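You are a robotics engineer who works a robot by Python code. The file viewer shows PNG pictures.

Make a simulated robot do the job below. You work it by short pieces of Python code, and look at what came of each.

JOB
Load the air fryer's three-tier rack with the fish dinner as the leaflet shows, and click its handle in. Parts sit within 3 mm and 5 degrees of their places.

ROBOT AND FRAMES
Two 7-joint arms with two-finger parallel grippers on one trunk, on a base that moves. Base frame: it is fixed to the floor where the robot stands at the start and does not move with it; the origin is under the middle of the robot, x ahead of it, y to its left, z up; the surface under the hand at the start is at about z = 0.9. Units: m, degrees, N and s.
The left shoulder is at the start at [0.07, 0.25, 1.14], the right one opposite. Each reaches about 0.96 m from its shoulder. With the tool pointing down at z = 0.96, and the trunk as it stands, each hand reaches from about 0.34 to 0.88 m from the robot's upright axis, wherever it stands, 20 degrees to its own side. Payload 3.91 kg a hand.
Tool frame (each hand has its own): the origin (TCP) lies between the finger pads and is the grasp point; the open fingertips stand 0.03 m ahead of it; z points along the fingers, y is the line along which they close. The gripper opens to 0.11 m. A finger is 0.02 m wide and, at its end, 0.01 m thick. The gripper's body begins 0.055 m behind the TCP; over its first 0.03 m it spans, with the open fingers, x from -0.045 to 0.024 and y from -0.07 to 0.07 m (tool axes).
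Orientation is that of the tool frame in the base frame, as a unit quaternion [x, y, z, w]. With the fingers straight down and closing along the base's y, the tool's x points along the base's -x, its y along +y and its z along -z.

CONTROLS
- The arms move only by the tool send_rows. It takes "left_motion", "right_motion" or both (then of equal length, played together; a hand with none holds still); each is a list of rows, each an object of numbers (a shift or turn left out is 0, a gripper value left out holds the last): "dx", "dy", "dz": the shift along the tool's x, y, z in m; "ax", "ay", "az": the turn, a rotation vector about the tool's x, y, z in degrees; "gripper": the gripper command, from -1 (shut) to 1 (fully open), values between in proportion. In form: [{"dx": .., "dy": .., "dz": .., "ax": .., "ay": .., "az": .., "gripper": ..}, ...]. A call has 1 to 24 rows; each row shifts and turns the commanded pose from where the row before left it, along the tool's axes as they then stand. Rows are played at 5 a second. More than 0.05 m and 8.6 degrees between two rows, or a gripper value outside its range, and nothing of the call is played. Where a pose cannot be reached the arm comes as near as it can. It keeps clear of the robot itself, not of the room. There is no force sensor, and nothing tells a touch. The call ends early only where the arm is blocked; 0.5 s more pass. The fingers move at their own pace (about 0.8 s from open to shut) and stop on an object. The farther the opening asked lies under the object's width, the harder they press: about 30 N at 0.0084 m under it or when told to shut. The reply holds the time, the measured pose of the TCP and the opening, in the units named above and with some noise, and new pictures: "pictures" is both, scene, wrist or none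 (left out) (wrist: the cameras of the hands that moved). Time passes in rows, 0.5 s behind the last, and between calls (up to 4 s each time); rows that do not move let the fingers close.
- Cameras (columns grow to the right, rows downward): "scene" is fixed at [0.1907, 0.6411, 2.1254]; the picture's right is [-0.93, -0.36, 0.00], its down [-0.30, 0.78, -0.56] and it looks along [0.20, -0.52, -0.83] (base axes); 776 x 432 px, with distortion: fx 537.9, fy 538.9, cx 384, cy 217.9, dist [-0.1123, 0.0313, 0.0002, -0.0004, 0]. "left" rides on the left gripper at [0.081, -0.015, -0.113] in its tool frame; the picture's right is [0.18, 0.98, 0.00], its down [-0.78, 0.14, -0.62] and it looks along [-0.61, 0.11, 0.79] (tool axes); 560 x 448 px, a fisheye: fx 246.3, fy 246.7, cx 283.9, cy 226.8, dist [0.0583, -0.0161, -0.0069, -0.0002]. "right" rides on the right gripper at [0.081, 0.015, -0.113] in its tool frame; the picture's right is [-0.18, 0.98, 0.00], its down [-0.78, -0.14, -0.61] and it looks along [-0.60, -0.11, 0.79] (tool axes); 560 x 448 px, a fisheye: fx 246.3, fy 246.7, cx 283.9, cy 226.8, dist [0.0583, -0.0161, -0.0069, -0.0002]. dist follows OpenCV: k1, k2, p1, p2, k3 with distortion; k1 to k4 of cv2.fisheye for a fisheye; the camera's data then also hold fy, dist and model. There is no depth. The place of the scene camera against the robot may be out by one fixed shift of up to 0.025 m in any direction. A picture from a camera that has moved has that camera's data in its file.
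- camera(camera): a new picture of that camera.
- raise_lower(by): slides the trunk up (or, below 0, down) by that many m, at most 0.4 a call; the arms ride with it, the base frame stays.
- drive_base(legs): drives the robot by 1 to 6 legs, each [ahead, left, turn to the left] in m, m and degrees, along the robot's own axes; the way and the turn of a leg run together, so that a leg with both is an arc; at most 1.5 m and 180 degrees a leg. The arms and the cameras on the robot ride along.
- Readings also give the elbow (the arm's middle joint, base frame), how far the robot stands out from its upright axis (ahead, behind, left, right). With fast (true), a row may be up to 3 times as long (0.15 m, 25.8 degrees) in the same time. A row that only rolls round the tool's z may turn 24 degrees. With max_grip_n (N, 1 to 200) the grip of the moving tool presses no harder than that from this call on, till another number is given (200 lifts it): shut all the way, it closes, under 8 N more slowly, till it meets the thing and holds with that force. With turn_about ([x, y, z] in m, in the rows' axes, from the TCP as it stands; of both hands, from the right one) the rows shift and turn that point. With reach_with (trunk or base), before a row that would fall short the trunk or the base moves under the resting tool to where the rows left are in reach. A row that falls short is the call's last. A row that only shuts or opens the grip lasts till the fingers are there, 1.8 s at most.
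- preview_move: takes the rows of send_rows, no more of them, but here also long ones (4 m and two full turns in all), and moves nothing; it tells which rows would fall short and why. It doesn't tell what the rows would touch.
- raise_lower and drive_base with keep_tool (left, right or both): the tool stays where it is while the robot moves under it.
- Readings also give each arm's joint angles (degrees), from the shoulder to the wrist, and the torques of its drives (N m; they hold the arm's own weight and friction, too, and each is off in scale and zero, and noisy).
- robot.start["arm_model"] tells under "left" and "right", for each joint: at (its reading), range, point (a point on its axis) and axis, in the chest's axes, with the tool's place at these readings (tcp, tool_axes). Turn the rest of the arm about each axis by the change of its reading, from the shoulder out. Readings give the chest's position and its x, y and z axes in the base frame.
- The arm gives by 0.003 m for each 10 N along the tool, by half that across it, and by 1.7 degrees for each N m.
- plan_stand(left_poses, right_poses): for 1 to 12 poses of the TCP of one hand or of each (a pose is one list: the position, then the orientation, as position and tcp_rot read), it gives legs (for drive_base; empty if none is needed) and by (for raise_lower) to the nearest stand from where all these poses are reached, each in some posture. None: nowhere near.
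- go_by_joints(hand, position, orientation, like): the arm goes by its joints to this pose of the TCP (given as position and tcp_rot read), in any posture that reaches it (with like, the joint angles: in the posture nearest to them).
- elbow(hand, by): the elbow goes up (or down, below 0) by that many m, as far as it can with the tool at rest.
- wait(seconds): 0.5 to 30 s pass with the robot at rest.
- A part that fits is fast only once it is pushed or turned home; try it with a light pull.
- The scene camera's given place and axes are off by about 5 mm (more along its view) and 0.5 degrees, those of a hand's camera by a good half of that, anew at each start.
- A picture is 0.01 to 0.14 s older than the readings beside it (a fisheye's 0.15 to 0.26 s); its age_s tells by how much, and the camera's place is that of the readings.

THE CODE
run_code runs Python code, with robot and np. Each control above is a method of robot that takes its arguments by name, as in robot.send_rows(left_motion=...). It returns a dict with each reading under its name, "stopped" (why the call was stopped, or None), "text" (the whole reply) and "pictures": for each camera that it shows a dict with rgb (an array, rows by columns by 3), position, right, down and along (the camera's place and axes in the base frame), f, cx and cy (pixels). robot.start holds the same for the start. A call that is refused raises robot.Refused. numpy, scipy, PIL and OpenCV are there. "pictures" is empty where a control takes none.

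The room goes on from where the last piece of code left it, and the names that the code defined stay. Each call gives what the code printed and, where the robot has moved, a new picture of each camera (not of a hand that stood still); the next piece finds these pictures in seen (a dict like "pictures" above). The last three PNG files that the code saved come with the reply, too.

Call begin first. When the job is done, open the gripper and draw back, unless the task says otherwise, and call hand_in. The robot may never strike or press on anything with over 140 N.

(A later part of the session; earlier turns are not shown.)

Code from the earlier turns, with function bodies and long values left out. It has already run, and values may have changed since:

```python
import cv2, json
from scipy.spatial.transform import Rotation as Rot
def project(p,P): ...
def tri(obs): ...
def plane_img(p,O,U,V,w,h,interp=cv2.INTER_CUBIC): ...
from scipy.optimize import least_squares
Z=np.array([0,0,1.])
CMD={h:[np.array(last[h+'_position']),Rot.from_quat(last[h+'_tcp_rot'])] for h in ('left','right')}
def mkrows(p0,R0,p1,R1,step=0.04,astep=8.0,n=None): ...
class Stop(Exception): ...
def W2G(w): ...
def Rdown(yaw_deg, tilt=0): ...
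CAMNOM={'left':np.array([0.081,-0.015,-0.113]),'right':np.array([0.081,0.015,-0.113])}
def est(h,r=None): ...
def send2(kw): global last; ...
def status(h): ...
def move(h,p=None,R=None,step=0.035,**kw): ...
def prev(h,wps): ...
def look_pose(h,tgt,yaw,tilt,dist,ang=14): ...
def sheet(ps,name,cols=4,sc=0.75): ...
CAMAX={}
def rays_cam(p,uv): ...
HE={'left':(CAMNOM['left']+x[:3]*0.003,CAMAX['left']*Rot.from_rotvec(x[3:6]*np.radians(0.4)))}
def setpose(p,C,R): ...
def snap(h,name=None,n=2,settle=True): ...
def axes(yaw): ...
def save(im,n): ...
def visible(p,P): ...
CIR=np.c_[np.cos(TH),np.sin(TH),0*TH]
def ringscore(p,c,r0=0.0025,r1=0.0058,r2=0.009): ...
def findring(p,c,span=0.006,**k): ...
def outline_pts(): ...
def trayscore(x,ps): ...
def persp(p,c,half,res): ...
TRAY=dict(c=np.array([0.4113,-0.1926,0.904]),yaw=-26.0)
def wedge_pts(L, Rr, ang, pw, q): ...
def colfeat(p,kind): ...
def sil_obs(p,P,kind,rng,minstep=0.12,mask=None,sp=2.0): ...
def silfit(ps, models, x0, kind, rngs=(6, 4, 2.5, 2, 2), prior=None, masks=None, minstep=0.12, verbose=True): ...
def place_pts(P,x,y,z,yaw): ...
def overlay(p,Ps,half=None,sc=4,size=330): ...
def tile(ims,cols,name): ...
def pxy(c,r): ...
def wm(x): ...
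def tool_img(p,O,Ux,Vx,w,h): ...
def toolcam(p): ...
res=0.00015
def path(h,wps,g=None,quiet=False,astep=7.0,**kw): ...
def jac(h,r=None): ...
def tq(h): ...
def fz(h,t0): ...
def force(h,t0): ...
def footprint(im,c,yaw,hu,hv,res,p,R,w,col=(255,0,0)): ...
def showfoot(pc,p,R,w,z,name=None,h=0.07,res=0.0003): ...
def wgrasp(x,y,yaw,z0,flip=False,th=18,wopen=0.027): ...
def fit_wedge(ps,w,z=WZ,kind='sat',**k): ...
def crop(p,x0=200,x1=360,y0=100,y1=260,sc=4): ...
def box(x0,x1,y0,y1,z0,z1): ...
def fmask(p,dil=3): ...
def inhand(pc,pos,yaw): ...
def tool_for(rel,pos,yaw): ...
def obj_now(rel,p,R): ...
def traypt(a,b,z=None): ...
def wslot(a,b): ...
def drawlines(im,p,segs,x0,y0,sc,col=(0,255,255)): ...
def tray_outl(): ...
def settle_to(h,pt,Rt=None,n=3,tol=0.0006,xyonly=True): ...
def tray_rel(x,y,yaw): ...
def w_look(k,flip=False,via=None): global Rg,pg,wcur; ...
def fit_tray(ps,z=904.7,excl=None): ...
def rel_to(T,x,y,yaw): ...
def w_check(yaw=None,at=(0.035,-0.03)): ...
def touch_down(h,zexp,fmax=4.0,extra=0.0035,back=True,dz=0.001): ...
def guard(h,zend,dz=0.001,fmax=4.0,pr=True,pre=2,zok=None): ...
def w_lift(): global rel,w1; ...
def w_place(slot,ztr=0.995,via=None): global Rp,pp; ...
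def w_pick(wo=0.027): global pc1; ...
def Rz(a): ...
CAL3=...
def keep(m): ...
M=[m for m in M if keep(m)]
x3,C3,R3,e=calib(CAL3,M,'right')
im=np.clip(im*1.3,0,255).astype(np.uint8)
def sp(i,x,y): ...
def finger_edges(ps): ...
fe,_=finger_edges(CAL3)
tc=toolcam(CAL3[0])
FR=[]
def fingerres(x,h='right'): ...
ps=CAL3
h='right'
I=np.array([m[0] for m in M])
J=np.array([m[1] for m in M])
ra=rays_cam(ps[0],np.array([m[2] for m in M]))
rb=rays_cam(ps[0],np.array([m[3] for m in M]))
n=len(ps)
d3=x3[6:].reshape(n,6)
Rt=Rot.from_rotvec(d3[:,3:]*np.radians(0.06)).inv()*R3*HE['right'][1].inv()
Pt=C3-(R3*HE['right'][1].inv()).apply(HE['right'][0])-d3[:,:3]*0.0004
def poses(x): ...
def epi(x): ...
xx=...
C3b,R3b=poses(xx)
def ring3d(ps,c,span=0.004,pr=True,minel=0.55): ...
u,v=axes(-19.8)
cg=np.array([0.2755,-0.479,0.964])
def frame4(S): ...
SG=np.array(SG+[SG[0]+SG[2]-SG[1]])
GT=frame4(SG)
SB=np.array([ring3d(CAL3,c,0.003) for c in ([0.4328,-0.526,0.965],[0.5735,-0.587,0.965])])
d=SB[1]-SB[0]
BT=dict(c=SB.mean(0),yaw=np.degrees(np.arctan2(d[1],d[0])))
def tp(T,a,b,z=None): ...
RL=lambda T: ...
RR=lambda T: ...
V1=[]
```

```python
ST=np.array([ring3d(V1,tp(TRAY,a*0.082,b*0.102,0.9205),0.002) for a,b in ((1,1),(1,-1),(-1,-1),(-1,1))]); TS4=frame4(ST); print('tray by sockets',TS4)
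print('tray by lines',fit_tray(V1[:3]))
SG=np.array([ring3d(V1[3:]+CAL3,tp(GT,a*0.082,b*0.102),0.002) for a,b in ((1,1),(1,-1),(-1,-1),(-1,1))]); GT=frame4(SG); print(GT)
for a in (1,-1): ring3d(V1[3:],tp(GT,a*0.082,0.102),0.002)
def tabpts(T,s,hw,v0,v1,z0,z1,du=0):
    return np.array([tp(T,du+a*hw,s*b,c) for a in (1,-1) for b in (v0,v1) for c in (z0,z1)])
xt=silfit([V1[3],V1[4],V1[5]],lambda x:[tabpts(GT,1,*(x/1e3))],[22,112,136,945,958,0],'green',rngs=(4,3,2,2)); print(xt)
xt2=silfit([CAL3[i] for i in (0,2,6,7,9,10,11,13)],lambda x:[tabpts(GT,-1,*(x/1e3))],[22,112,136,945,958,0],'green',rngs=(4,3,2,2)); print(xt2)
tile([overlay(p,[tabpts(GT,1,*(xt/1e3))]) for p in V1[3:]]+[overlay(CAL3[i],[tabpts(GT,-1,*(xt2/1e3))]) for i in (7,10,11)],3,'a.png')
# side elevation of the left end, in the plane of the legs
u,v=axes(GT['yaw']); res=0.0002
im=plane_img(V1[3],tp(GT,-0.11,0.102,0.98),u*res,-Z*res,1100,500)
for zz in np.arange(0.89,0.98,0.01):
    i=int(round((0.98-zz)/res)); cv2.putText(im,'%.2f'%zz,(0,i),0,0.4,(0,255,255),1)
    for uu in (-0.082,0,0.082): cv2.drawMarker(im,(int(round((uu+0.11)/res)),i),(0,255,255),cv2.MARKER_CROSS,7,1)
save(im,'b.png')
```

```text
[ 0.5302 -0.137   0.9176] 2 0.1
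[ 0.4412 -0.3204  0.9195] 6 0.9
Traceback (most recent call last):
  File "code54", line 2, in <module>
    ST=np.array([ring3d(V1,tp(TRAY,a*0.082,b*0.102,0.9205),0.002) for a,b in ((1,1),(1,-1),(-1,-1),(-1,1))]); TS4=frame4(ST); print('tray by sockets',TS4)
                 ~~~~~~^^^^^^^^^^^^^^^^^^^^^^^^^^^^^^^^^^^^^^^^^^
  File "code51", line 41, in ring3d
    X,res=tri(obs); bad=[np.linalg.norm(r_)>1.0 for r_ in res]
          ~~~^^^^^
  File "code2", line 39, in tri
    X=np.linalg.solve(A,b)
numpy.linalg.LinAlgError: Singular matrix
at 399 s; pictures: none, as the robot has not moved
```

```python
def vis2(p,P):
    if '_m' not in p: p['_m']=fmask(p,3)
    uv=project(p,P).reshape(-1,2).round().astype(int)
    if (uv<0).any() or (uv[:,0]>=560).any() or (uv[:,1]>=448).any(): return False
    return (p['_m'][uv[:,1],uv[:,0]]>0).all()
CORN=[(0.082,0.102),(0.082,-0.102),(-0.082,-0.102),(-0.082,0.102)]
def fit_rings(ps,T,z,pat=CORN,span=0.002,pr=True,minel=0.6,maxd=0.36):
    A=[];B=[];Wt=[];tag=[]
    for i,p in enumerate(ps):
        for k,(a,b) in enumerate(pat):
            c=tp(T,a,b,z); d=c-p['position']; D=np.linalg.norm(d)
            if -d[2]/D>minel and D<maxd and vis2(p,c+CIR*0.008):
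                q,s=findring(p,c,span,r0=0.0028,r1=0.0058,r2=0.0028); A.append((a,b));B.append(q[:2]);Wt.append((-d[2]/D)/D*0.2);tag.append((i,k))
    A,B,Wt=map(np.array,(A,B,Wt))
    def res(x):
        u,v=axes(x[2]); return (x[:2]+(A[:,:1]*u[:2]+A[:,1:]*v[:2])*1e3-B*1e3)
    r=least_squares(lambda x:(res(x)*Wt[:,None]).ravel(),[T['c'][0]*1e3,T['c'][1]*1e3,T['yaw']],loss='cauchy',f_scale=0.7)
    if pr: print(np.round(r.x,2),{t:tuple(np.round(-e,1).tolist()) for t,e in zip(tag,res(r.x))})
    return dict(c=np.array([r.x[0]/1e3,r.x[1]/1e3,z]),yaw=r.x[2])
TS4=fit_rings(V1,TRAY,0.9203)
print('tray by lines',fit_tray(V1[:3]))
GL=fit_rings(V1[3:],GT,0.9644); GR=fit_rings(CAL3,GT,0.9644)
def tabpts(T,s,hw,v0,v1,z0,z1,du=0):
    return np.array([tp(T,du+a*hw,s*b,c) for a in (1,-1) for b in (v0,v1) for c in (z0,z1)])
xt=silfit([V1[3],V1[4],V1[5]],lambda x:[tabpts(GL,1,*(x/1e3))],[22,112,136,945,958,0],'green',rngs=(4,3,2,2)); print(xt)
xt2=silfit([CAL3[i] for i in (0,2,6,7,9,10,11,13)],lambda x:[tabpts(GR,-1,*(x/1e3))],[22,112,136,945,958,0],'green',rngs=(4,3,2,2)); print(xt2)
tile([overlay(p,[tabpts(GL,1,*(xt/1e3))]) for p in V1[3:]]+[overlay(CAL3[i],[tabpts(GR,-1,*(xt2/1e3))]) for i in (7,10,11)],3,'a.png')
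u,v=axes(GL['yaw']); res=0.0002
im=plane_img(V1[3],tp(GL,-0.11,0.102,0.98),u*res,-Z*res,1100,500)
for zz in np.arange(0.89,0.98,0.01):
    i=int(round((0.98-zz)/res)); cv2.putText(im,'%.2f'%zz,(0,i),0,0.4,(0,255,255),1)
    for uu in (-0.082,0,0.082): cv2.drawMarker(im,(int(round((uu+0.11)/res)),i),(0,255,255),cv2.MARKER_CROSS,7,1)
save(im,'b.png')
```

```text
[ 411.51 -192.77  -25.72] {(0, 0): (-0.8, -0.3), (0, 1): (-1.2, 0.4), (0, 2): (-0.6, 0.7), (0, 3): (-0.2, 0.2), (1, 0): (-0.1, -0.3), (1, 1): (-0.1, 0.1), (1, 3): (0.4, -0.3), (2, 1): (1.2, 0.7), (3, 1): (1.2, -0.4), (4, 1): (0.6, 0.5), (5, 1): (-1.0, -0.9)}
tray by lines ({'c': array([ 0.41251641, -0.19244058,  0.904     ]), 'yaw': np.float64(-26.022343265668937)}, array([ 1.21641309,  0.45941902, -0.02234327]))
[ 276.39 -479.52  -20.1 ] {(0, 0): (1.0, -1.2), (1, 0): (0.9, 0.8), (1, 3): (0.3, 0.9), (2, 0): (-0.7, -0.2), (2, 2): (-0.5, -0.8), (2, 3): (-0.5, -0.2)}
[ 276.58 -479.47  -19.96] {(0, 1): (0.1, 0.2), (0, 2): (-0.0, -0.1), (1, 2): (-0.4, -0.2), (2, 0): (0.4, 0.6), (2, 1): (0.3, -0.3), (2, 2): (0.2, 0.0), (2, 3): (0.1, 0.4), (3, 1): (-0.0, -0.2), (4, 1): (-0.1, 0.2), (5, 0): (-0.5, -0.4), (5, 1): (-0.3, -0.2), (5, 2): (0.5, 0.2), (6, 1): (-0.1, -0.1), (6, 2): (0.4, -0.1), (7, 1): (-0.4, -0.2), (7, 2): (0.3, -0.4), (8, 1): (-0.3, -0.1), (8, 2): (0.3, 0.1), (9, 0): (0.5, -0.1), (9, 1): (0.4, 0.1), (9, 2): (0.2, 0.4), (10, 1): (0.3, 0.2), (11, 0): (-0.4, 0.1), (11, 1): (-0.7, 0.5), (11, 2): (-0.5, 0.3), (12, 1): (0.1, 0.9), (13, 1): (0.4, -0.4), (13, 2): (0.1, -0.3)}
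n 225 med px 0.27
[2.17286591e+01 1.11733920e+02 1.35132015e+02 9.48024411e+02
 9.58719064e+02 2.46169558e-01]
n 503 med px 0.24
[2.12588751e+01 1.12656220e+02 1.35456428e+02 9.48542764e+02
 9.58087236e+02 2.21768577e-02]
at 399 s; pictures: a.png, b.png
```

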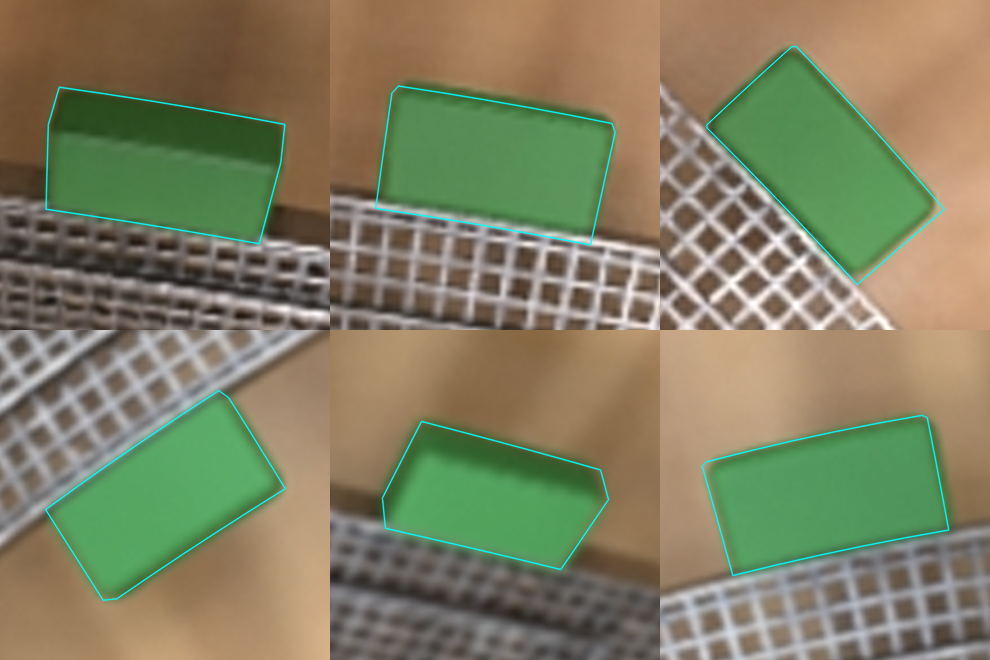

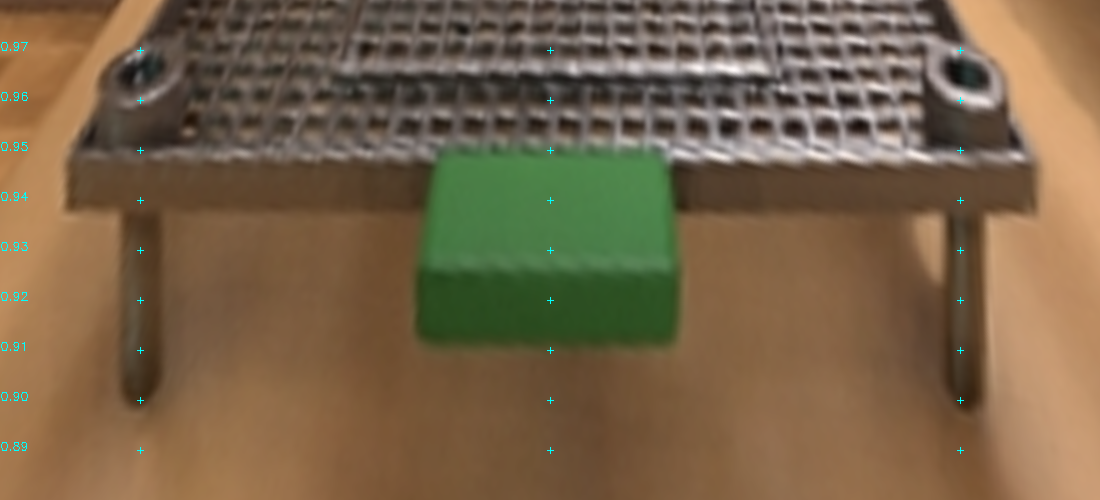

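```python
GT=dict(c=np.array([0.2765,-0.4795,0.9644]),yaw=-20.0)
TRAY['c']=np.array([0.4119,-0.1926,0.904]); TRAY['yaw']=-25.95
TV_=0.1255
path('left',[(tp(GT,0,TV_,1.06),RL(GT)),(tp(GT,0,TV_,1.0),RL(GT),0.015)],g=W2G(0.07))
path('right',[(tp(GT,0,-TV_,1.06),RR(GT)),(tp(GT,0,-TV_,1.0),RR(GT),0.015)],g=W2G(0.07))
pl=snap('left'); pr=snap('right')
TAB=(0.0218,0.112,0.1355,0.948,0.959)
def tabfit(p,T,s,dz=0,kind='green'):
    x=silfit([p],lambda x:[tabpts(dict(c=T['c']+[x[0]/1e3,x[1]/1e3,0],yaw=T['yaw']),s,*TAB)+[0,0,dz]],[0,0],kind,rngs=(4,2,2),masks=[fmask(p)],verbose=False); return np.r_[x/1e3,0]
dl,dr=tabfit(pl,GT,1),tabfit(pr,GT,-1); print(dl,dr)
tile([overlay(pl,[tabpts(GT,1,*TAB)+dl],half=70,size=500),overlay(pr,[tabpts(GT,-1,*TAB)+dr],half=70,size=500),cv2.resize(showfoot(pl,tp(GT,0,TV_,0.968),RL(GT),0.07,0.957),(500,500)),cv2.resize(showfoot(pr,tp(GT,0,-TV_,0.968),RR(GT),0.07,0.957),(500,500))],2,'a.png')
```

```text
left pos [ 0.3179 -0.3603  0.9992] err [-1.5  1.2 -0.8] rot [-0.1 -0.1  0.2] w 0.0718 J [103.7, 9.6, -96.6, 102.0, 102.1, -83.1, 20.8]
right pos [ 0.2358 -0.5968  0.9998] err [ 2.2  0.6 -0.2] rot [-0.1 -0.1  0.2] w 0.0699 J [123.0, 51.7, -125.8, 106.4, -73.4, 76.4, 116.5]
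[0.0009827  0.00102145 0.        ] [0.00084188 0.00023174 0.        ]
at 405 s; pictures: scene, right, left, a.png
```

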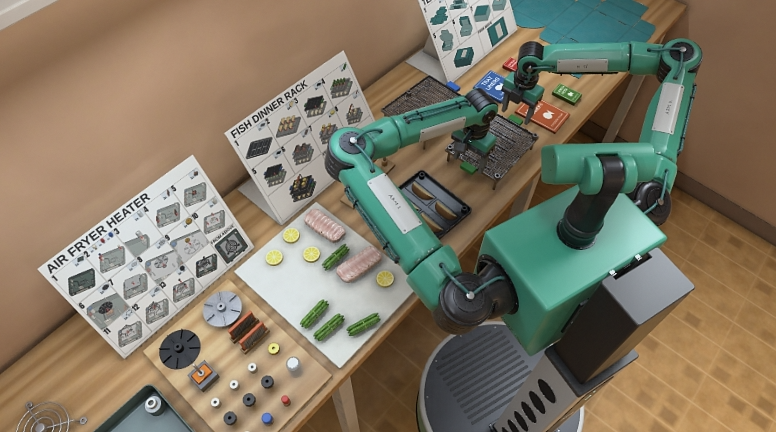

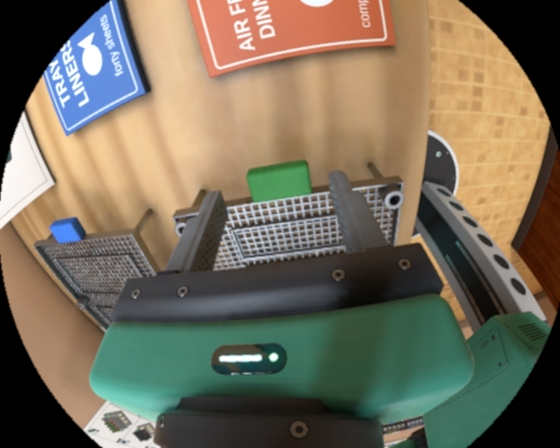

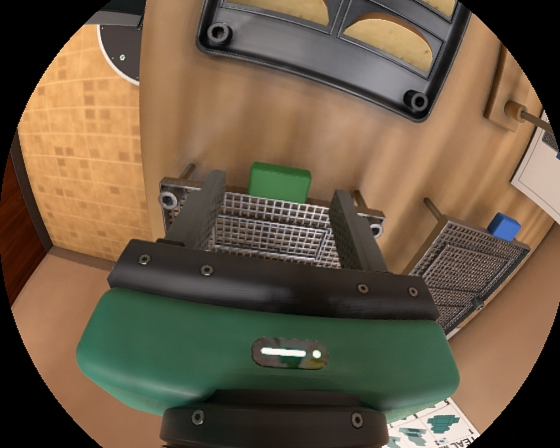

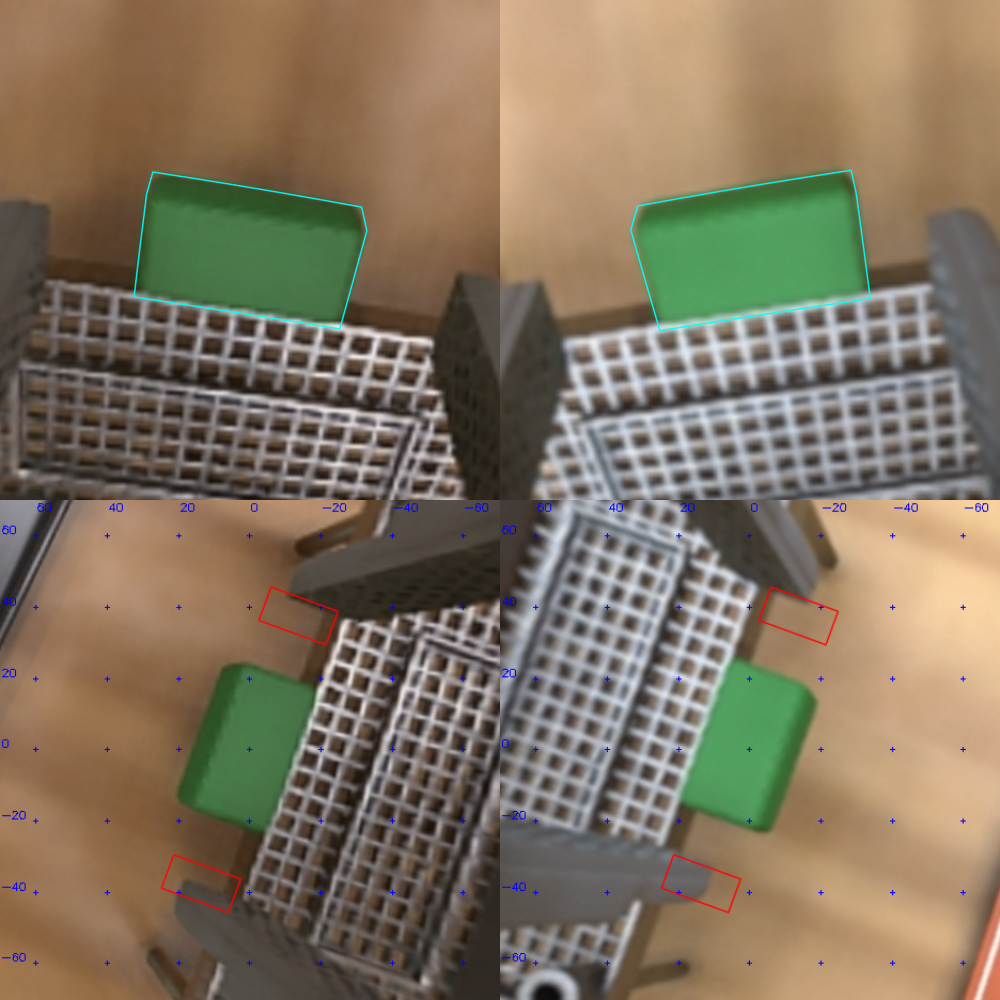

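```python
def tab_down(h,pt,R):
    settle_to(h,pt,R,n=3,tol=0.001)
    f=guard(h,pt[2],dz=0.004,fmax=3,pre=2)
    if f>3: raise Stop()
    settle_to(h,pt,R,n=3,tol=0.0006,xyonly=False); print(status(h))
gl=tp(GT,0,TV_+0.0005,0.968)+0.6*dl; gr=tp(GT,0,-TV_-0.0005,0.968)+0.6*dr
tab_down('left',gl,RL(GT)); tab_down('right',gr,RR(GT))
def both(rl,rr,**kw):
    n=max(len(rl),len(rr)); rl=rl+[dict(dx=0.0)]*(n-len(rl)); rr=rr+[dict(dx=0.0)]*(n-len(rr))
    for i in range(0,n,24): send2(dict(left_motion=rl[i:i+24],right_motion=rr[i:i+24],**kw))
both([dict(gripper=W2G(0.052))],[dict(gripper=W2G(0.052))],max_grip_n=20)
pl0=snap('left'); pr0=snap('right')
both([dict(gripper=-1.0)],[dict(gripper=-1.0)],max_grip_n=20)
pl=snap('left'); pr=snap('right'); print(pl['w'],pr['w'],pl['tcp'],pr['tcp'])
save(np.vstack([np.hstack([crop(p,120,440,100,260,2) for p in (pl0,pr0)]),np.hstack([crop(p,120,440,100,260,2) for p in (pl,pr)])]),'a.png')
```

```text
guard 997.3/996.6:0.0 993.3/992.5:0.0 989.3/988.8:-0.0 985.3/985.0:0.2 981.3/979.6:-0.7 977.3/976.7:-0.2 973.3/972.8:-0.5 969.3/968.4:-0.2 968.0/966.9:0.1
left pos [ 0.3192 -0.3604  0.9687] err [ -0.2   1.2 -31.3] rot [ 0.2 -0.  -0. ] w 0.0706 J [101.0, 9.3, -98.4, 102.3, 99.1, -81.5, 21.3]
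guard 995.5/996.3:0.0 991.5/991.9:0.0 987.5/987.4:-0.4 983.5/982.5:-0.8 979.5/980.2:-0.8 975.5/975.3:-0.5 971.5/971.6:-1.2 968.0/967.3:0.2
right pos [ 0.2335 -0.5972  0.9682] err [ -0.1   0.2 -31.8] rot [ 0.2 -0.  -0.2] w 0.0699 J [118.9, 52.6, -125.1, 107.0, -76.6, 74.4, 117.8]
0.0437 0.0436 [ 0.32116671 -0.36025624  0.96804039] [ 0.23384427 -0.59756297  0.9681776 ]
at 427 s; pictures: scene, right, left, a.png
```

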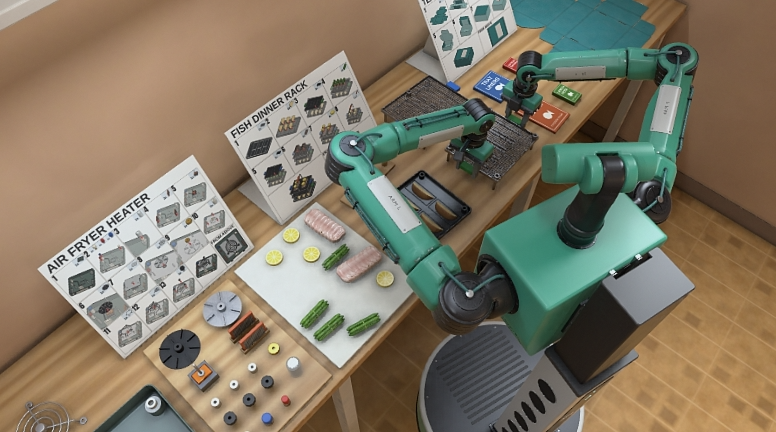

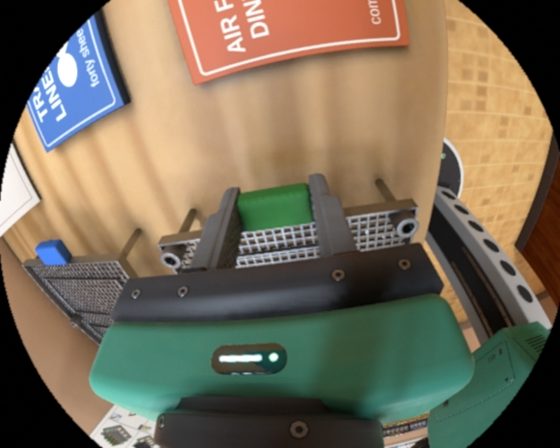

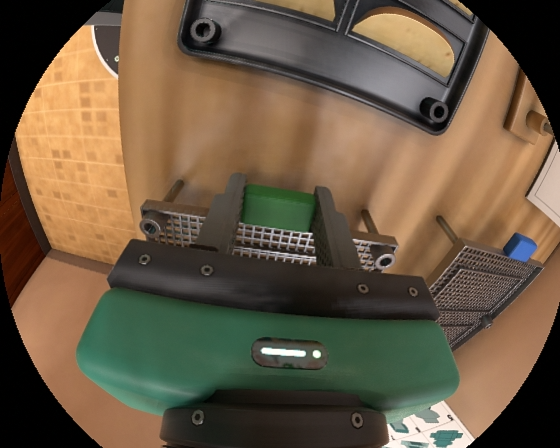

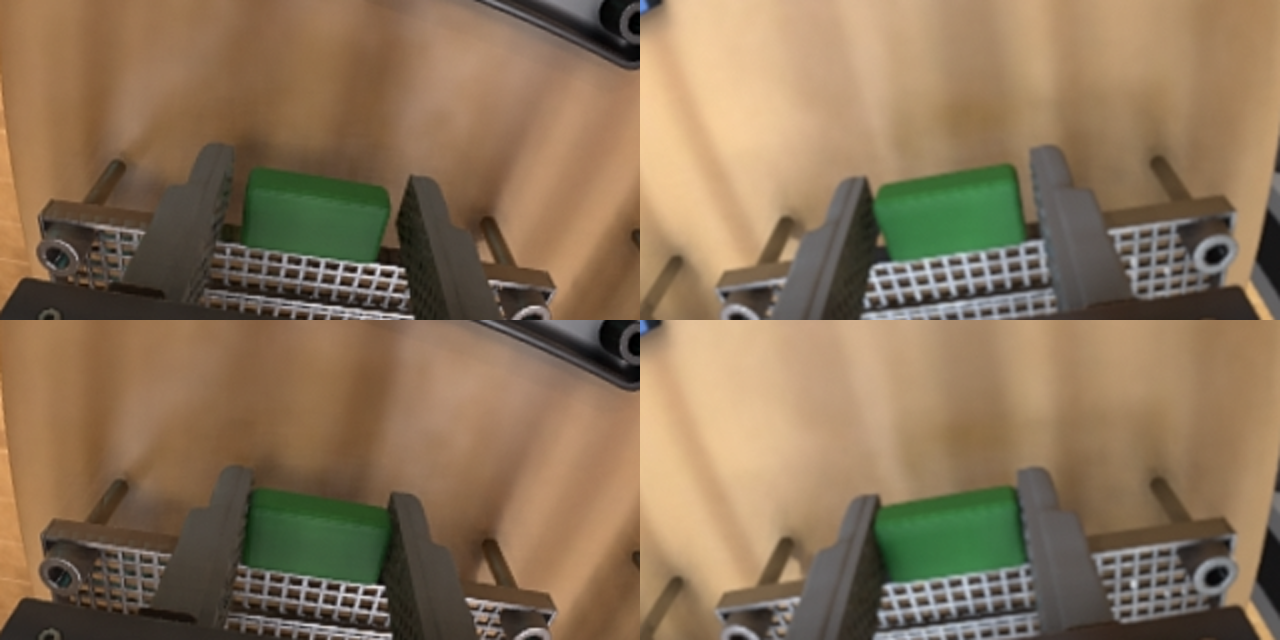

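```python
HS=('left','right')
def setgrasp(T,pcs):
    global GREL
    GREL={}
    for h,pc,Th in zip(HS,pcs,T):
        Ro=Rz(Th['yaw']); GREL[h]=(Ro.inv().apply(pc['tcp']-np.array([Th['c'][0],Th['c'][1],0.900])),Ro.inv()*pc['rot'])
        print(h,np.round(GREL[h][0]*1e3,1),np.round(GREL[h][1].as_euler('xyz',degrees=True),2))
def dual(wps,step=0.02,pr=True,**kw):
    st={h:list(est(h)) for h in HS}
    d=st['left'][0]-st['right'][0]; L=np.linalg.norm(d); L0=np.linalg.norm(GREL['left'][0]-GREL['right'][0])
    st['left'][0]=st['left'][0]+d/L*(L0-L)/2; st['right'][0]=st['right'][0]-d/L*(L0-L)/2
    rows={h:[] for h in HS}
    for w in wps:
        c,yaw=w[:2]; s_=w[2] if len(w)>2 else step
        tg={h:(np.array(c)+Rz(yaw).apply(GREL[h][0]),Rz(yaw)*GREL[h][1]) for h in HS}
        n=max(1,int(np.ceil(max(np.linalg.norm(tg[h][0]-st[h][0]) for h in HS)/s_)))
        for h in HS: rows[h]+=mkrows(st[h][0],st[h][1],tg[h][0],tg[h][1],n=n); st[h]=list(tg[h]); CMD[h]=list(tg[h])
    both(rows['left']+[dict(dx=0.0)],rows['right']+[dict(dx=0.0)],**kw)
    if pr:
        for h in HS: print(status(h),tq(h))
        print('hand distance error mm',round((np.linalg.norm(est('left')[0]-est('right')[0])-L0)*1e3,1))
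def dstep(dl,dr=None,n=1,**kw):
    dr=dl if dr is None else dr; rows=[]
    for h,d in zip(HS,(dl,dr)):
        dd=est(h)[1].inv().apply(np.array(d,float))/n; rows.append([dict(dx=float(dd[0]),dy=float(dd[1]),dz=float(dd[2])) for i in range(n)])
    both(rows[0],rows[1],**kw)
Tl=fit_rings([pl],GT,0.9644,minel=0.5); Tr=fit_rings([pr],GT,0.9644,minel=0.5)
setgrasp((Tl,Tr),(pl,pr))
for h in HS: print(tq(h))
dual([([0.277,-0.4793,0.915],-20.0,0.005)])
pl2=snap('left'); pr2=snap('right')
save(np.vstack([np.hstack([crop(p,120,440,140,290,2) for p in (pl,pr)]),np.hstack([crop(p,120,440,140,290,2) for p in (pl2,pr2)])]),'a.png')
```

```text
Traceback (most recent call last):
  File "code58", line 28, in <module>
    Tl=fit_rings([pl],GT,0.9644,minel=0.5); Tr=fit_rings([pr],GT,0.9644,minel=0.5)
  File "code55", line 18, in fit_rings
    r=least_squares(lambda x:(res(x)*Wt[:,None]).ravel(),[T['c'][0]*1e3,T['c'][1]*1e3,T['yaw']],loss='cauchy',f_scale=0.7)
  File "code55", line 18, in <lambda>
    r=least_squares(lambda x:(res(x)*Wt[:,None]).ravel(),[T['c'][0]*1e3,T['c'][1]*1e3,T['yaw']],loss='cauchy',f_scale=0.7)
                              ~~~^^^
  File "code55", line 17, in res
    u,v=axes(x[2]); return (x[:2]+(A[:,:1]*u[:2]+A[:,1:]*v[:2])*1e3-B*1e3)
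                                   ~^^^^^^
IndexError: too many indices for array: array is 1-dimensional, but 2 were indexed
at 427 s; pictures: none, as the robot has not moved
```

```python
def fmask(p,dil=3):
    h=p['cam']; m=np.zeros((448,560),np.uint8); cv2.circle(m,(284,227),272,255,-1); m[:2]=0
    body=[(0,448),(0,300),(95,268),(112,270),(130,240),(280,254),(432,277),(470,448)] if h=='left' else [(80,448),(110,295),(127,275),(280,254),(437,238),(460,260),(490,448)]
    occ=np.zeros_like(m); cv2.fillPoly(occ,[np.array(body,np.int32)],255); occ[300:]=255
    tc=toolcam(p); w=p['w']/2
    for s in (1,-1):
        for B in (box(-0.01,0.01,s*w,s*(w+0.0095),-0.0,0.029),box(-0.01,0.01,s*w,s*(w+0.015),-0.055,0.001)):
            uv=project(tc,B); cv2.fillConvexPoly(occ,cv2.convexHull(uv.round().astype(np.int32)),255)
    if dil>1: occ=cv2.dilate(occ,np.ones((dil,dil),np.uint8))
    m[occ>0]=0
    return m
def vis2(p,P):
    if '_m1' not in p: p['_m1']=fmask(p,1)
    uv=project(p,P).reshape(-1,2).round().astype(int)
    if (uv<0).any() or (uv[:,0]>=560).any() or (uv[:,1]>=448).any(): return False
    return (p['_m1'][uv[:,1],uv[:,0]]>0).mean()>0.85
Tl=fit_rings([pl],GT,0.9644,minel=0.5); Tr=fit_rings([pr],GT,0.9644,minel=0.5)
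setgrasp((Tl,Tr),(pl,pr))
def legpts(T,a,b,z0,h=0.045,r=0.0035,rt=0.002,ht=0.004):
    c=tp(T,a*0.082,b*0.102,z0)
    return np.vstack([c+CIR[::2]*rt,c+CIR[::2]*r+[0,0,ht],c+CIR[::2]*r+[0,0,h]])
tile([overlay(p,[legpts(T,a,b,0.900,0.03)],half=30) for p,T,b in ((pl,Tl,1),(pr,Tr,-1)) for a in (1,-1)],4,'b.png')
```

```text
[ 277.6  -479.92  -20.23] {(0, 0): (0.2, -0.1), (0, 3): (-0.1, 0.0)}
[ 277.32 -479.41  -20.23] {(0, 1): (-0.0, 0.0), (0, 2): (0.0, -0.0)}
left [ -0.5 127.3  68. ] [-1.7979e+02 -5.0000e-02  9.0160e+01]
right [ 1.000e-01 -1.259e+02  6.820e+01] [-1.799e+02 -5.000e-02 -9.014e+01]
at 427 s; pictures: b.png
```

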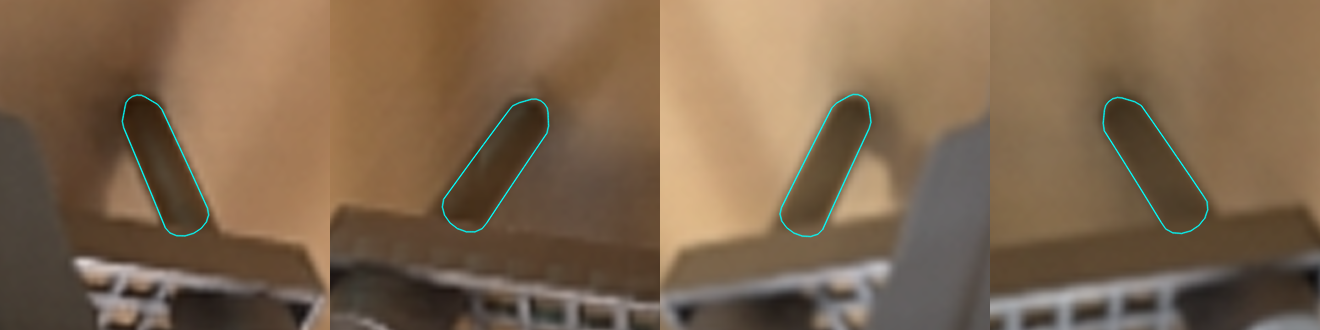

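```python
for h in HS: print(tq(h))
dual([([0.2774,-0.4796,0.915],-20.23,0.005)])
pl2=snap('left'); pr2=snap('right')
save(np.vstack([np.hstack([crop(p,120,440,140,290,2) for p in (pl,pr)]),np.hstack([crop(p,120,440,140,290,2) for p in (pl2,pr2)])]),'a.png')
```

```text
[23.75  3.02  9.53 -1.58 -0.18  0.22  0.06]
[19.09 -7.68 10.03 -1.55  0.6  -0.06 -0.08]
left pos [ 0.3221 -0.3593  0.9826] err [ 1.2  0.7 -0.4] rot [ 0.1 -0.   0.3] w 0.0437 J [102.1, 9.7, -97.7, 102.3, 100.4, -82.1, 21.1] [24.63  3.09 10.18 -1.68 -0.33  0.41  0.06]
right pos [ 0.2342 -0.5973  0.9825] err [ 0.3  0.5 -0.7] rot [ 0.1 -0.1  0.2] w 0.0436 J [119.9, 52.7, -124.2, 106.9, -75.8, 75.9, 117.5] [20.17 -7.22 10.92 -2.15  0.43 -0.14  0.25]
hand distance error mm 0.5
at 429 s; pictures: scene, right, left, a.png
```

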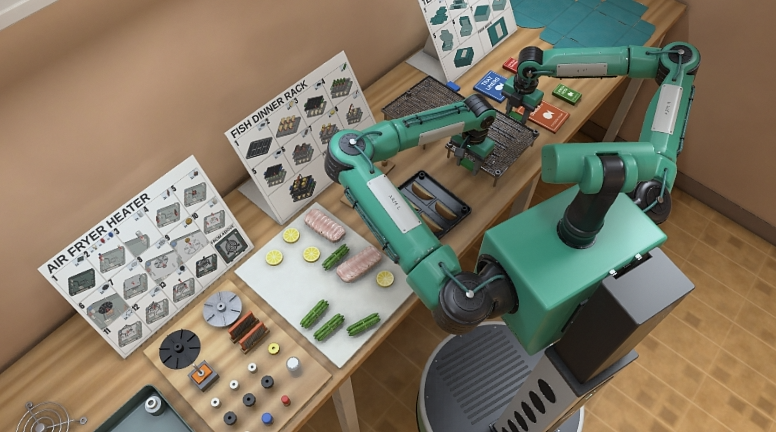

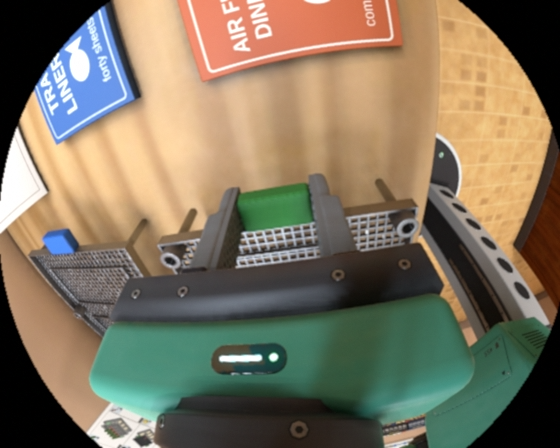

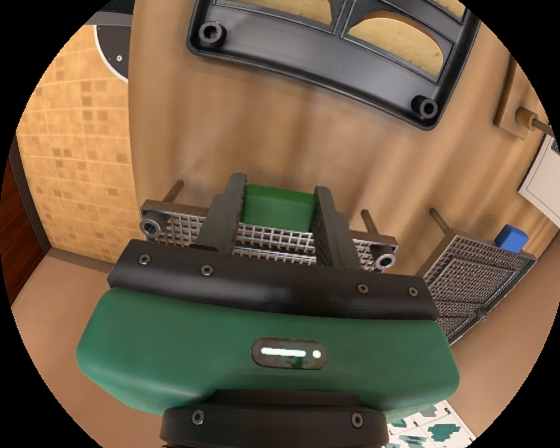

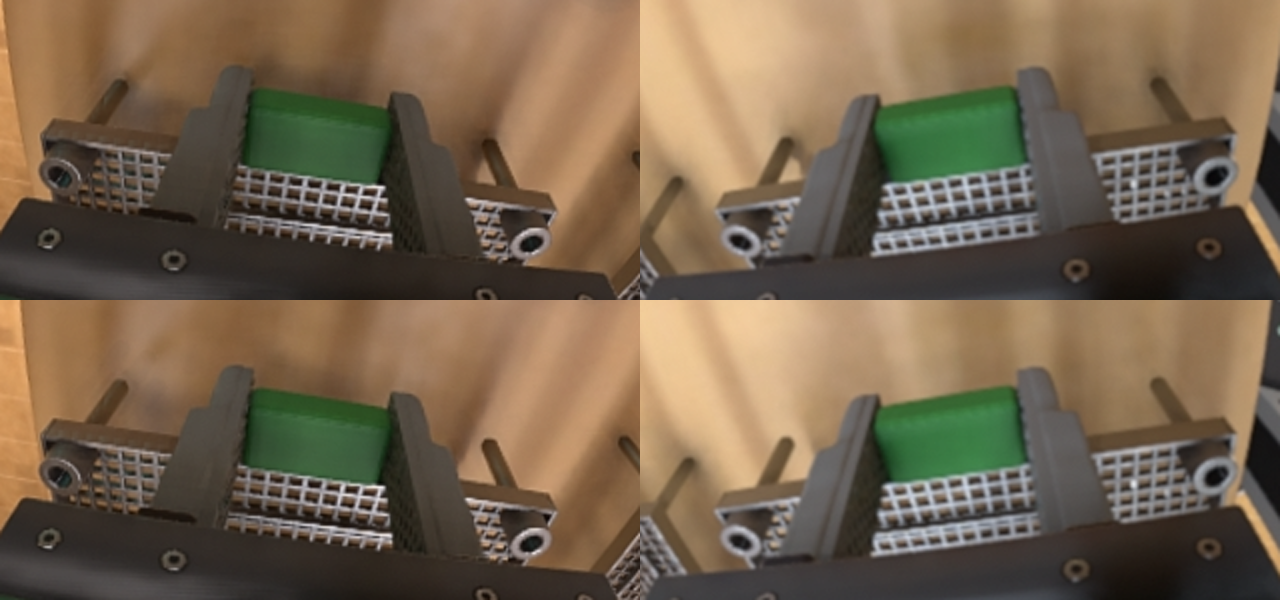

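```python
dual([([0.2774,-0.4796,0.955],-20.23,0.01),([0.345,-0.336,0.955],-23,0.015)])
dual([([TRAY['c'][0],TRAY['c'][1],0.955],TRAY['yaw'],0.015)])
dual([([TRAY['c'][0],TRAY['c'][1],0.935],TRAY['yaw'],0.006)])
def held(pc):
    h=pc['cam']; Ro=pc['rot']*GREL[h][1].inv(); return pc['tcp']-Ro.apply(GREL[h][0]),Ro
def leg_world(pc,a,b):
    c,Ro=held(pc); return c+Ro.apply([a*0.082,b*0.102,0])
def legshape(h=0.03,r=0.0035,rt=0.002,ht=0.004): return np.vstack([CIR[::2]*rt,CIR[::2]*r+[0,0,ht],CIR[::2]*r+[0,0,h]])
def ringdraw(c,r=0.0075): return c+CIR*r
def align_look(T,zs,name='a.png',span=0.003):
    out={}; ims=[]
    for h,b in (('left',1),('right',-1)):
        pc=snap(h); out[h+'pc']=pc; errs=[]
        for a in (1,-1):
            q,s=findring(pc,tp(T,a*0.082,b*0.102,zs),span,r0=0.0028,r1=0.0058,r2=0.0028); L=leg_world(pc,a,b)
            errs.append(q-L); ims.append(overlay(pc,[L+legshape(),ringdraw(q)],half=32))
            u,v=axes(T['yaw']); print(h,a,'socket',np.round(q,4),'socket-leg u,v,z',np.round([errs[-1]@u*1e3,errs[-1]@v*1e3,errs[-1][2]*1e3],1),'score',round(s,1))
        out[h]=np.mean(errs,0)
    tile(ims,4,name); return out
o=align_look(TRAY,0.9203)
```

```text
left pos [ 0.3932 -0.2177  1.0229] err [-1.1  0.9 -0.1] rot [-0.1 -0.   0.2] w 0.0437 J [106.1, 33.4, -95.0, 121.9, 103.4, -86.2, 14.6] [21.66  1.14  8.72 -1.71 -0.31  0.54  0.18]
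right pos [ 0.2966 -0.4522  1.024 ] err [ 0.7 -0.3  0.8] rot [0.1 0.3 0.1] w 0.0436 J [122.5, 37.1, -118.3, 113.1, -68.8, 74.4, 139.8] [ 2.053e+01 -3.700e+00  1.075e+01 -2.840e+00  2.500e-01 -4.600e-01
  2.000e-02]
hand distance error mm 0.3
left pos [ 0.4692 -0.0763  1.022 ] err [ 2.   1.6 -1.1] rot [-0.3 -0.3 -0.2] w 0.0437 J [107.7, 60.3, -96.0, 133.4, 102.4, -90.7, -3.6] [16.17 -0.68  7.57 -1.45 -0.15  0.47  0.26]
right pos [ 0.3568 -0.3044  1.022 ] err [-0.1  1.4 -1.2] rot [ 0.1  0.1 -0.2] w 0.0436 J [121.4, 17.2, -112.5, 110.9, -65.1, 69.5, 159.6] [21.4  -0.76 10.56 -4.27  0.25 -0.59  0.07]
hand distance error mm 1.0
left pos [ 0.4677 -0.0769  1.0031] err [0.5 0.9 0.1] rot [-0.   0.1  0.1] w 0.0437 J [105.6, 60.0, -97.1, 133.8, 100.1, -89.4, -2.7] [16.46 -0.55  7.57 -0.64  0.15  0.65  0.14]
right pos [ 0.3581 -0.3058  1.0043] err [ 1.2 -0.   1.1] rot [0.2 0.4 0.3] w 0.0436 J [119.8, 17.0, -113.7, 111.2, -66.8, 68.1, 159.7] [21.84  0.44 10.17 -4.08 -0.33 -0.58  0.03]
hand distance error mm 0.6
left 1 socket [ 0.5304 -0.1363  0.9203] socket-leg u,v,z [ -0.3   0.  -15.1] score 69.6
left -1 socket [ 0.3828 -0.0648  0.9203] socket-leg u,v,z [ -0.3  -0.1 -15.1] score 50.9
right 1 socket [ 0.441  -0.3204  0.9203] socket-leg u,v,z [ -1.   -1.1 -15.1] score 58.3
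right -1 socket [ 0.2934 -0.2488  0.9203] socket-leg u,v,z [ -0.9  -0.4 -16.1] score 54.7
at 439 s; pictures: scene, right, left, a.png
```

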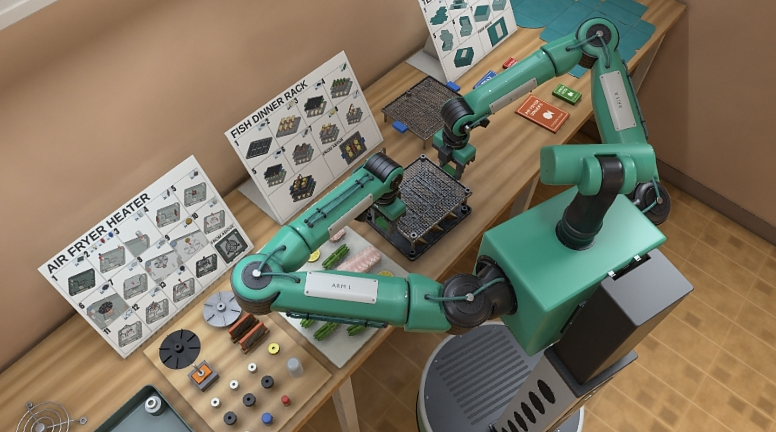

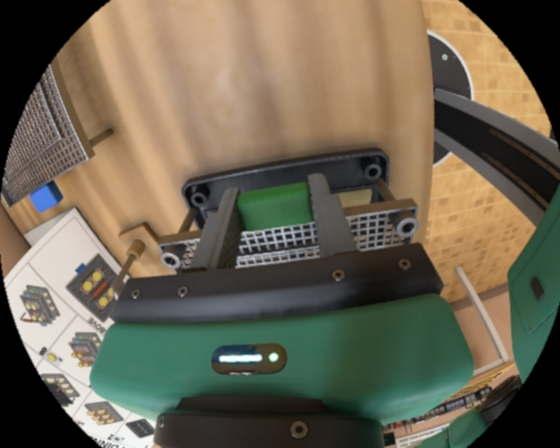

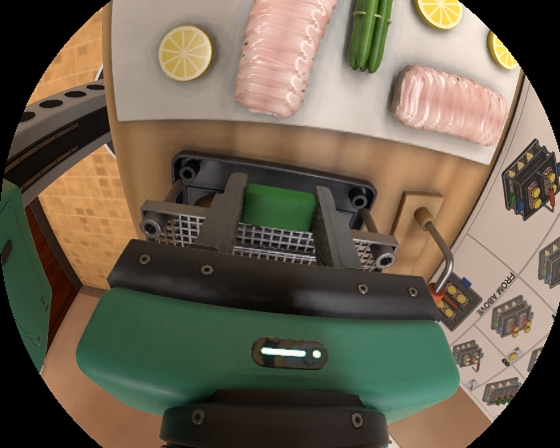

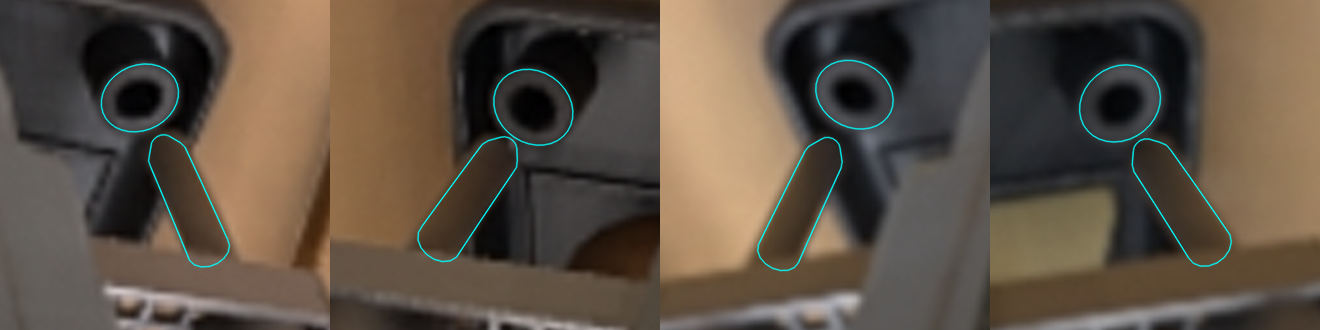

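```python
def dcorr(o,T,dz=0.0,gain=0.9,n=1):
    u,v=axes(T['yaw']); cv=(o['left']@v+o['right']@v)/2; zd=(o['left'][2]-o['right'][2])/2
    dstep(gain*(o['left']@u*u+cv*v)+[0,0,dz+0.7*zd],gain*(o['right']@u*u+cv*v)+[0,0,dz-0.7*zd],n=n)
dcorr(o,TRAY,-0.0105,n=3)
o=align_look(TRAY,0.9203,span=0.002)
```

```text
left 1 socket [ 0.5303 -0.1362  0.9203] socket-leg u,v,z [-0.   0.5 -4.7] score 38.3
left -1 socket [ 0.3832 -0.0649  0.9203] socket-leg u,v,z [ 0.5  0.2 -4.8] score 38.8
right 1 socket [ 0.441  -0.321   0.9203] socket-leg u,v,z [-0.7 -1.1 -3.4] score 42.3
right -1 socket [ 0.294  -0.2503  0.9203] socket-leg u,v,z [ 0.2 -1.2 -4.2] score 32.2
at 441 s; pictures: scene, right, left, a.png
```

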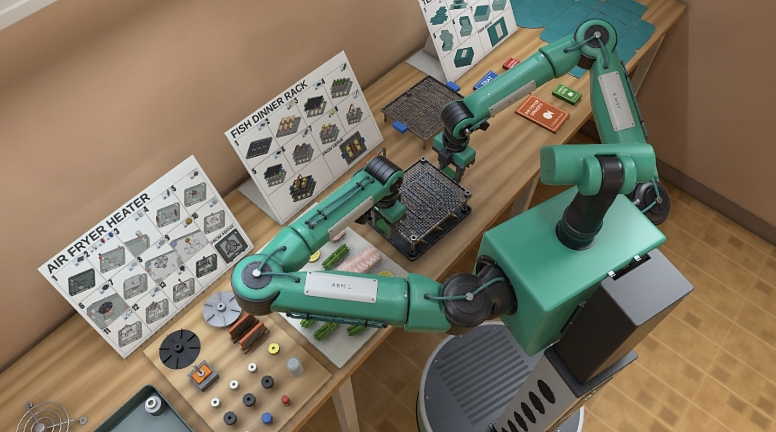

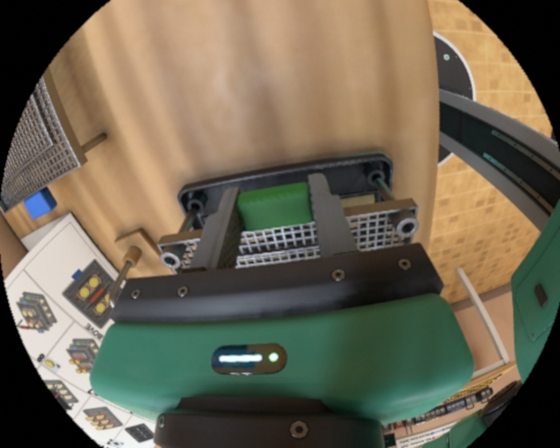

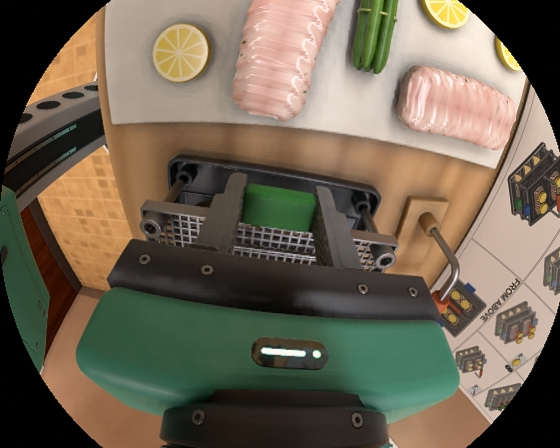

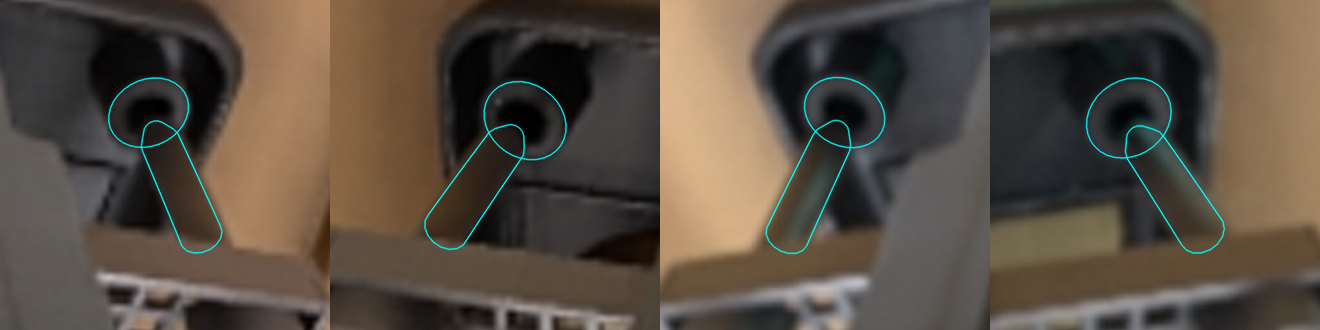

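```python
def dguard(depth,dz=0.0015,fmax=5,t0=None,pre=2):
    z={h:est(h)[0][2]-GREL[h][0][2] for h in HS}; done=0; i=0
    while done<depth-1e-6:
        dstep([0,0,-dz]); done+=dz; i+=1
        if t0 is None or (i<=pre and t0.get('auto')): t0={h:tq(h) for h in HS}; t0['auto']=True
        f={h:fz(h,t0[h]) for h in HS}
        print(' | '.join('%s cmd %.1f is %.1f F %.1f'%(h,(z[h]-done)*1e3,(est(h)[0][2]-GREL[h][0][2])*1e3,f[h]) for h in HS))
        if max(f.values())>fmax or max(est(h)[0][2]-GREL[h][0][2]-(z[h]-done) for h in HS)>fmax*0.0003+0.003: break
    t0['auto']=False
    return t0
dcorr(o,TRAY,0,gain=0.7)
t0=dguard(0.024)
pl3=snap('left'); pr3=snap('right')
save(np.vstack([crop(p,120,440,140,280,4) for p in (pl3,pr3)]),'a.png')
```

```text
left cmd 923.7 is 922.9 F -0.0 | right cmd 923.7 is 923.4 F -0.0
left cmd 922.2 is 922.1 F -0.0 | right cmd 922.2 is 922.5 F -0.0
left cmd 920.7 is 920.8 F -0.2 | right cmd 920.7 is 920.1 F -1.6
left cmd 919.2 is 919.2 F 0.3 | right cmd 919.2 is 918.3 F -1.5
left cmd 917.7 is 917.6 F 0.6 | right cmd 917.7 is 917.9 F -1.8
left cmd 916.2 is 917.1 F 1.0 | right cmd 916.2 is 917.1 F 1.3
left cmd 914.7 is 916.3 F 3.0 | right cmd 914.7 is 915.7 F 2.4
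left cmd 913.2 is 914.8 F 1.0 | right cmd 913.2 is 913.7 F 0.4
left cmd 911.7 is 913.6 F 2.0 | right cmd 911.7 is 912.5 F 3.5
left cmd 910.2 is 911.7 F 4.0 | right cmd 910.2 is 911.5 F 2.9
left cmd 908.7 is 909.6 F 3.4 | right cmd 908.7 is 909.5 F 1.2
left cmd 907.2 is 908.4 F 4.0 | right cmd 907.2 is 907.9 F 1.0
left cmd 905.7 is 906.9 F 4.5 | right cmd 905.7 is 906.8 F 3.5
left cmd 904.2 is 905.4 F 5.1 | right cmd 904.2 is 905.3 F 2.3
at 450 s; pictures: scene, right, left, a.png
```

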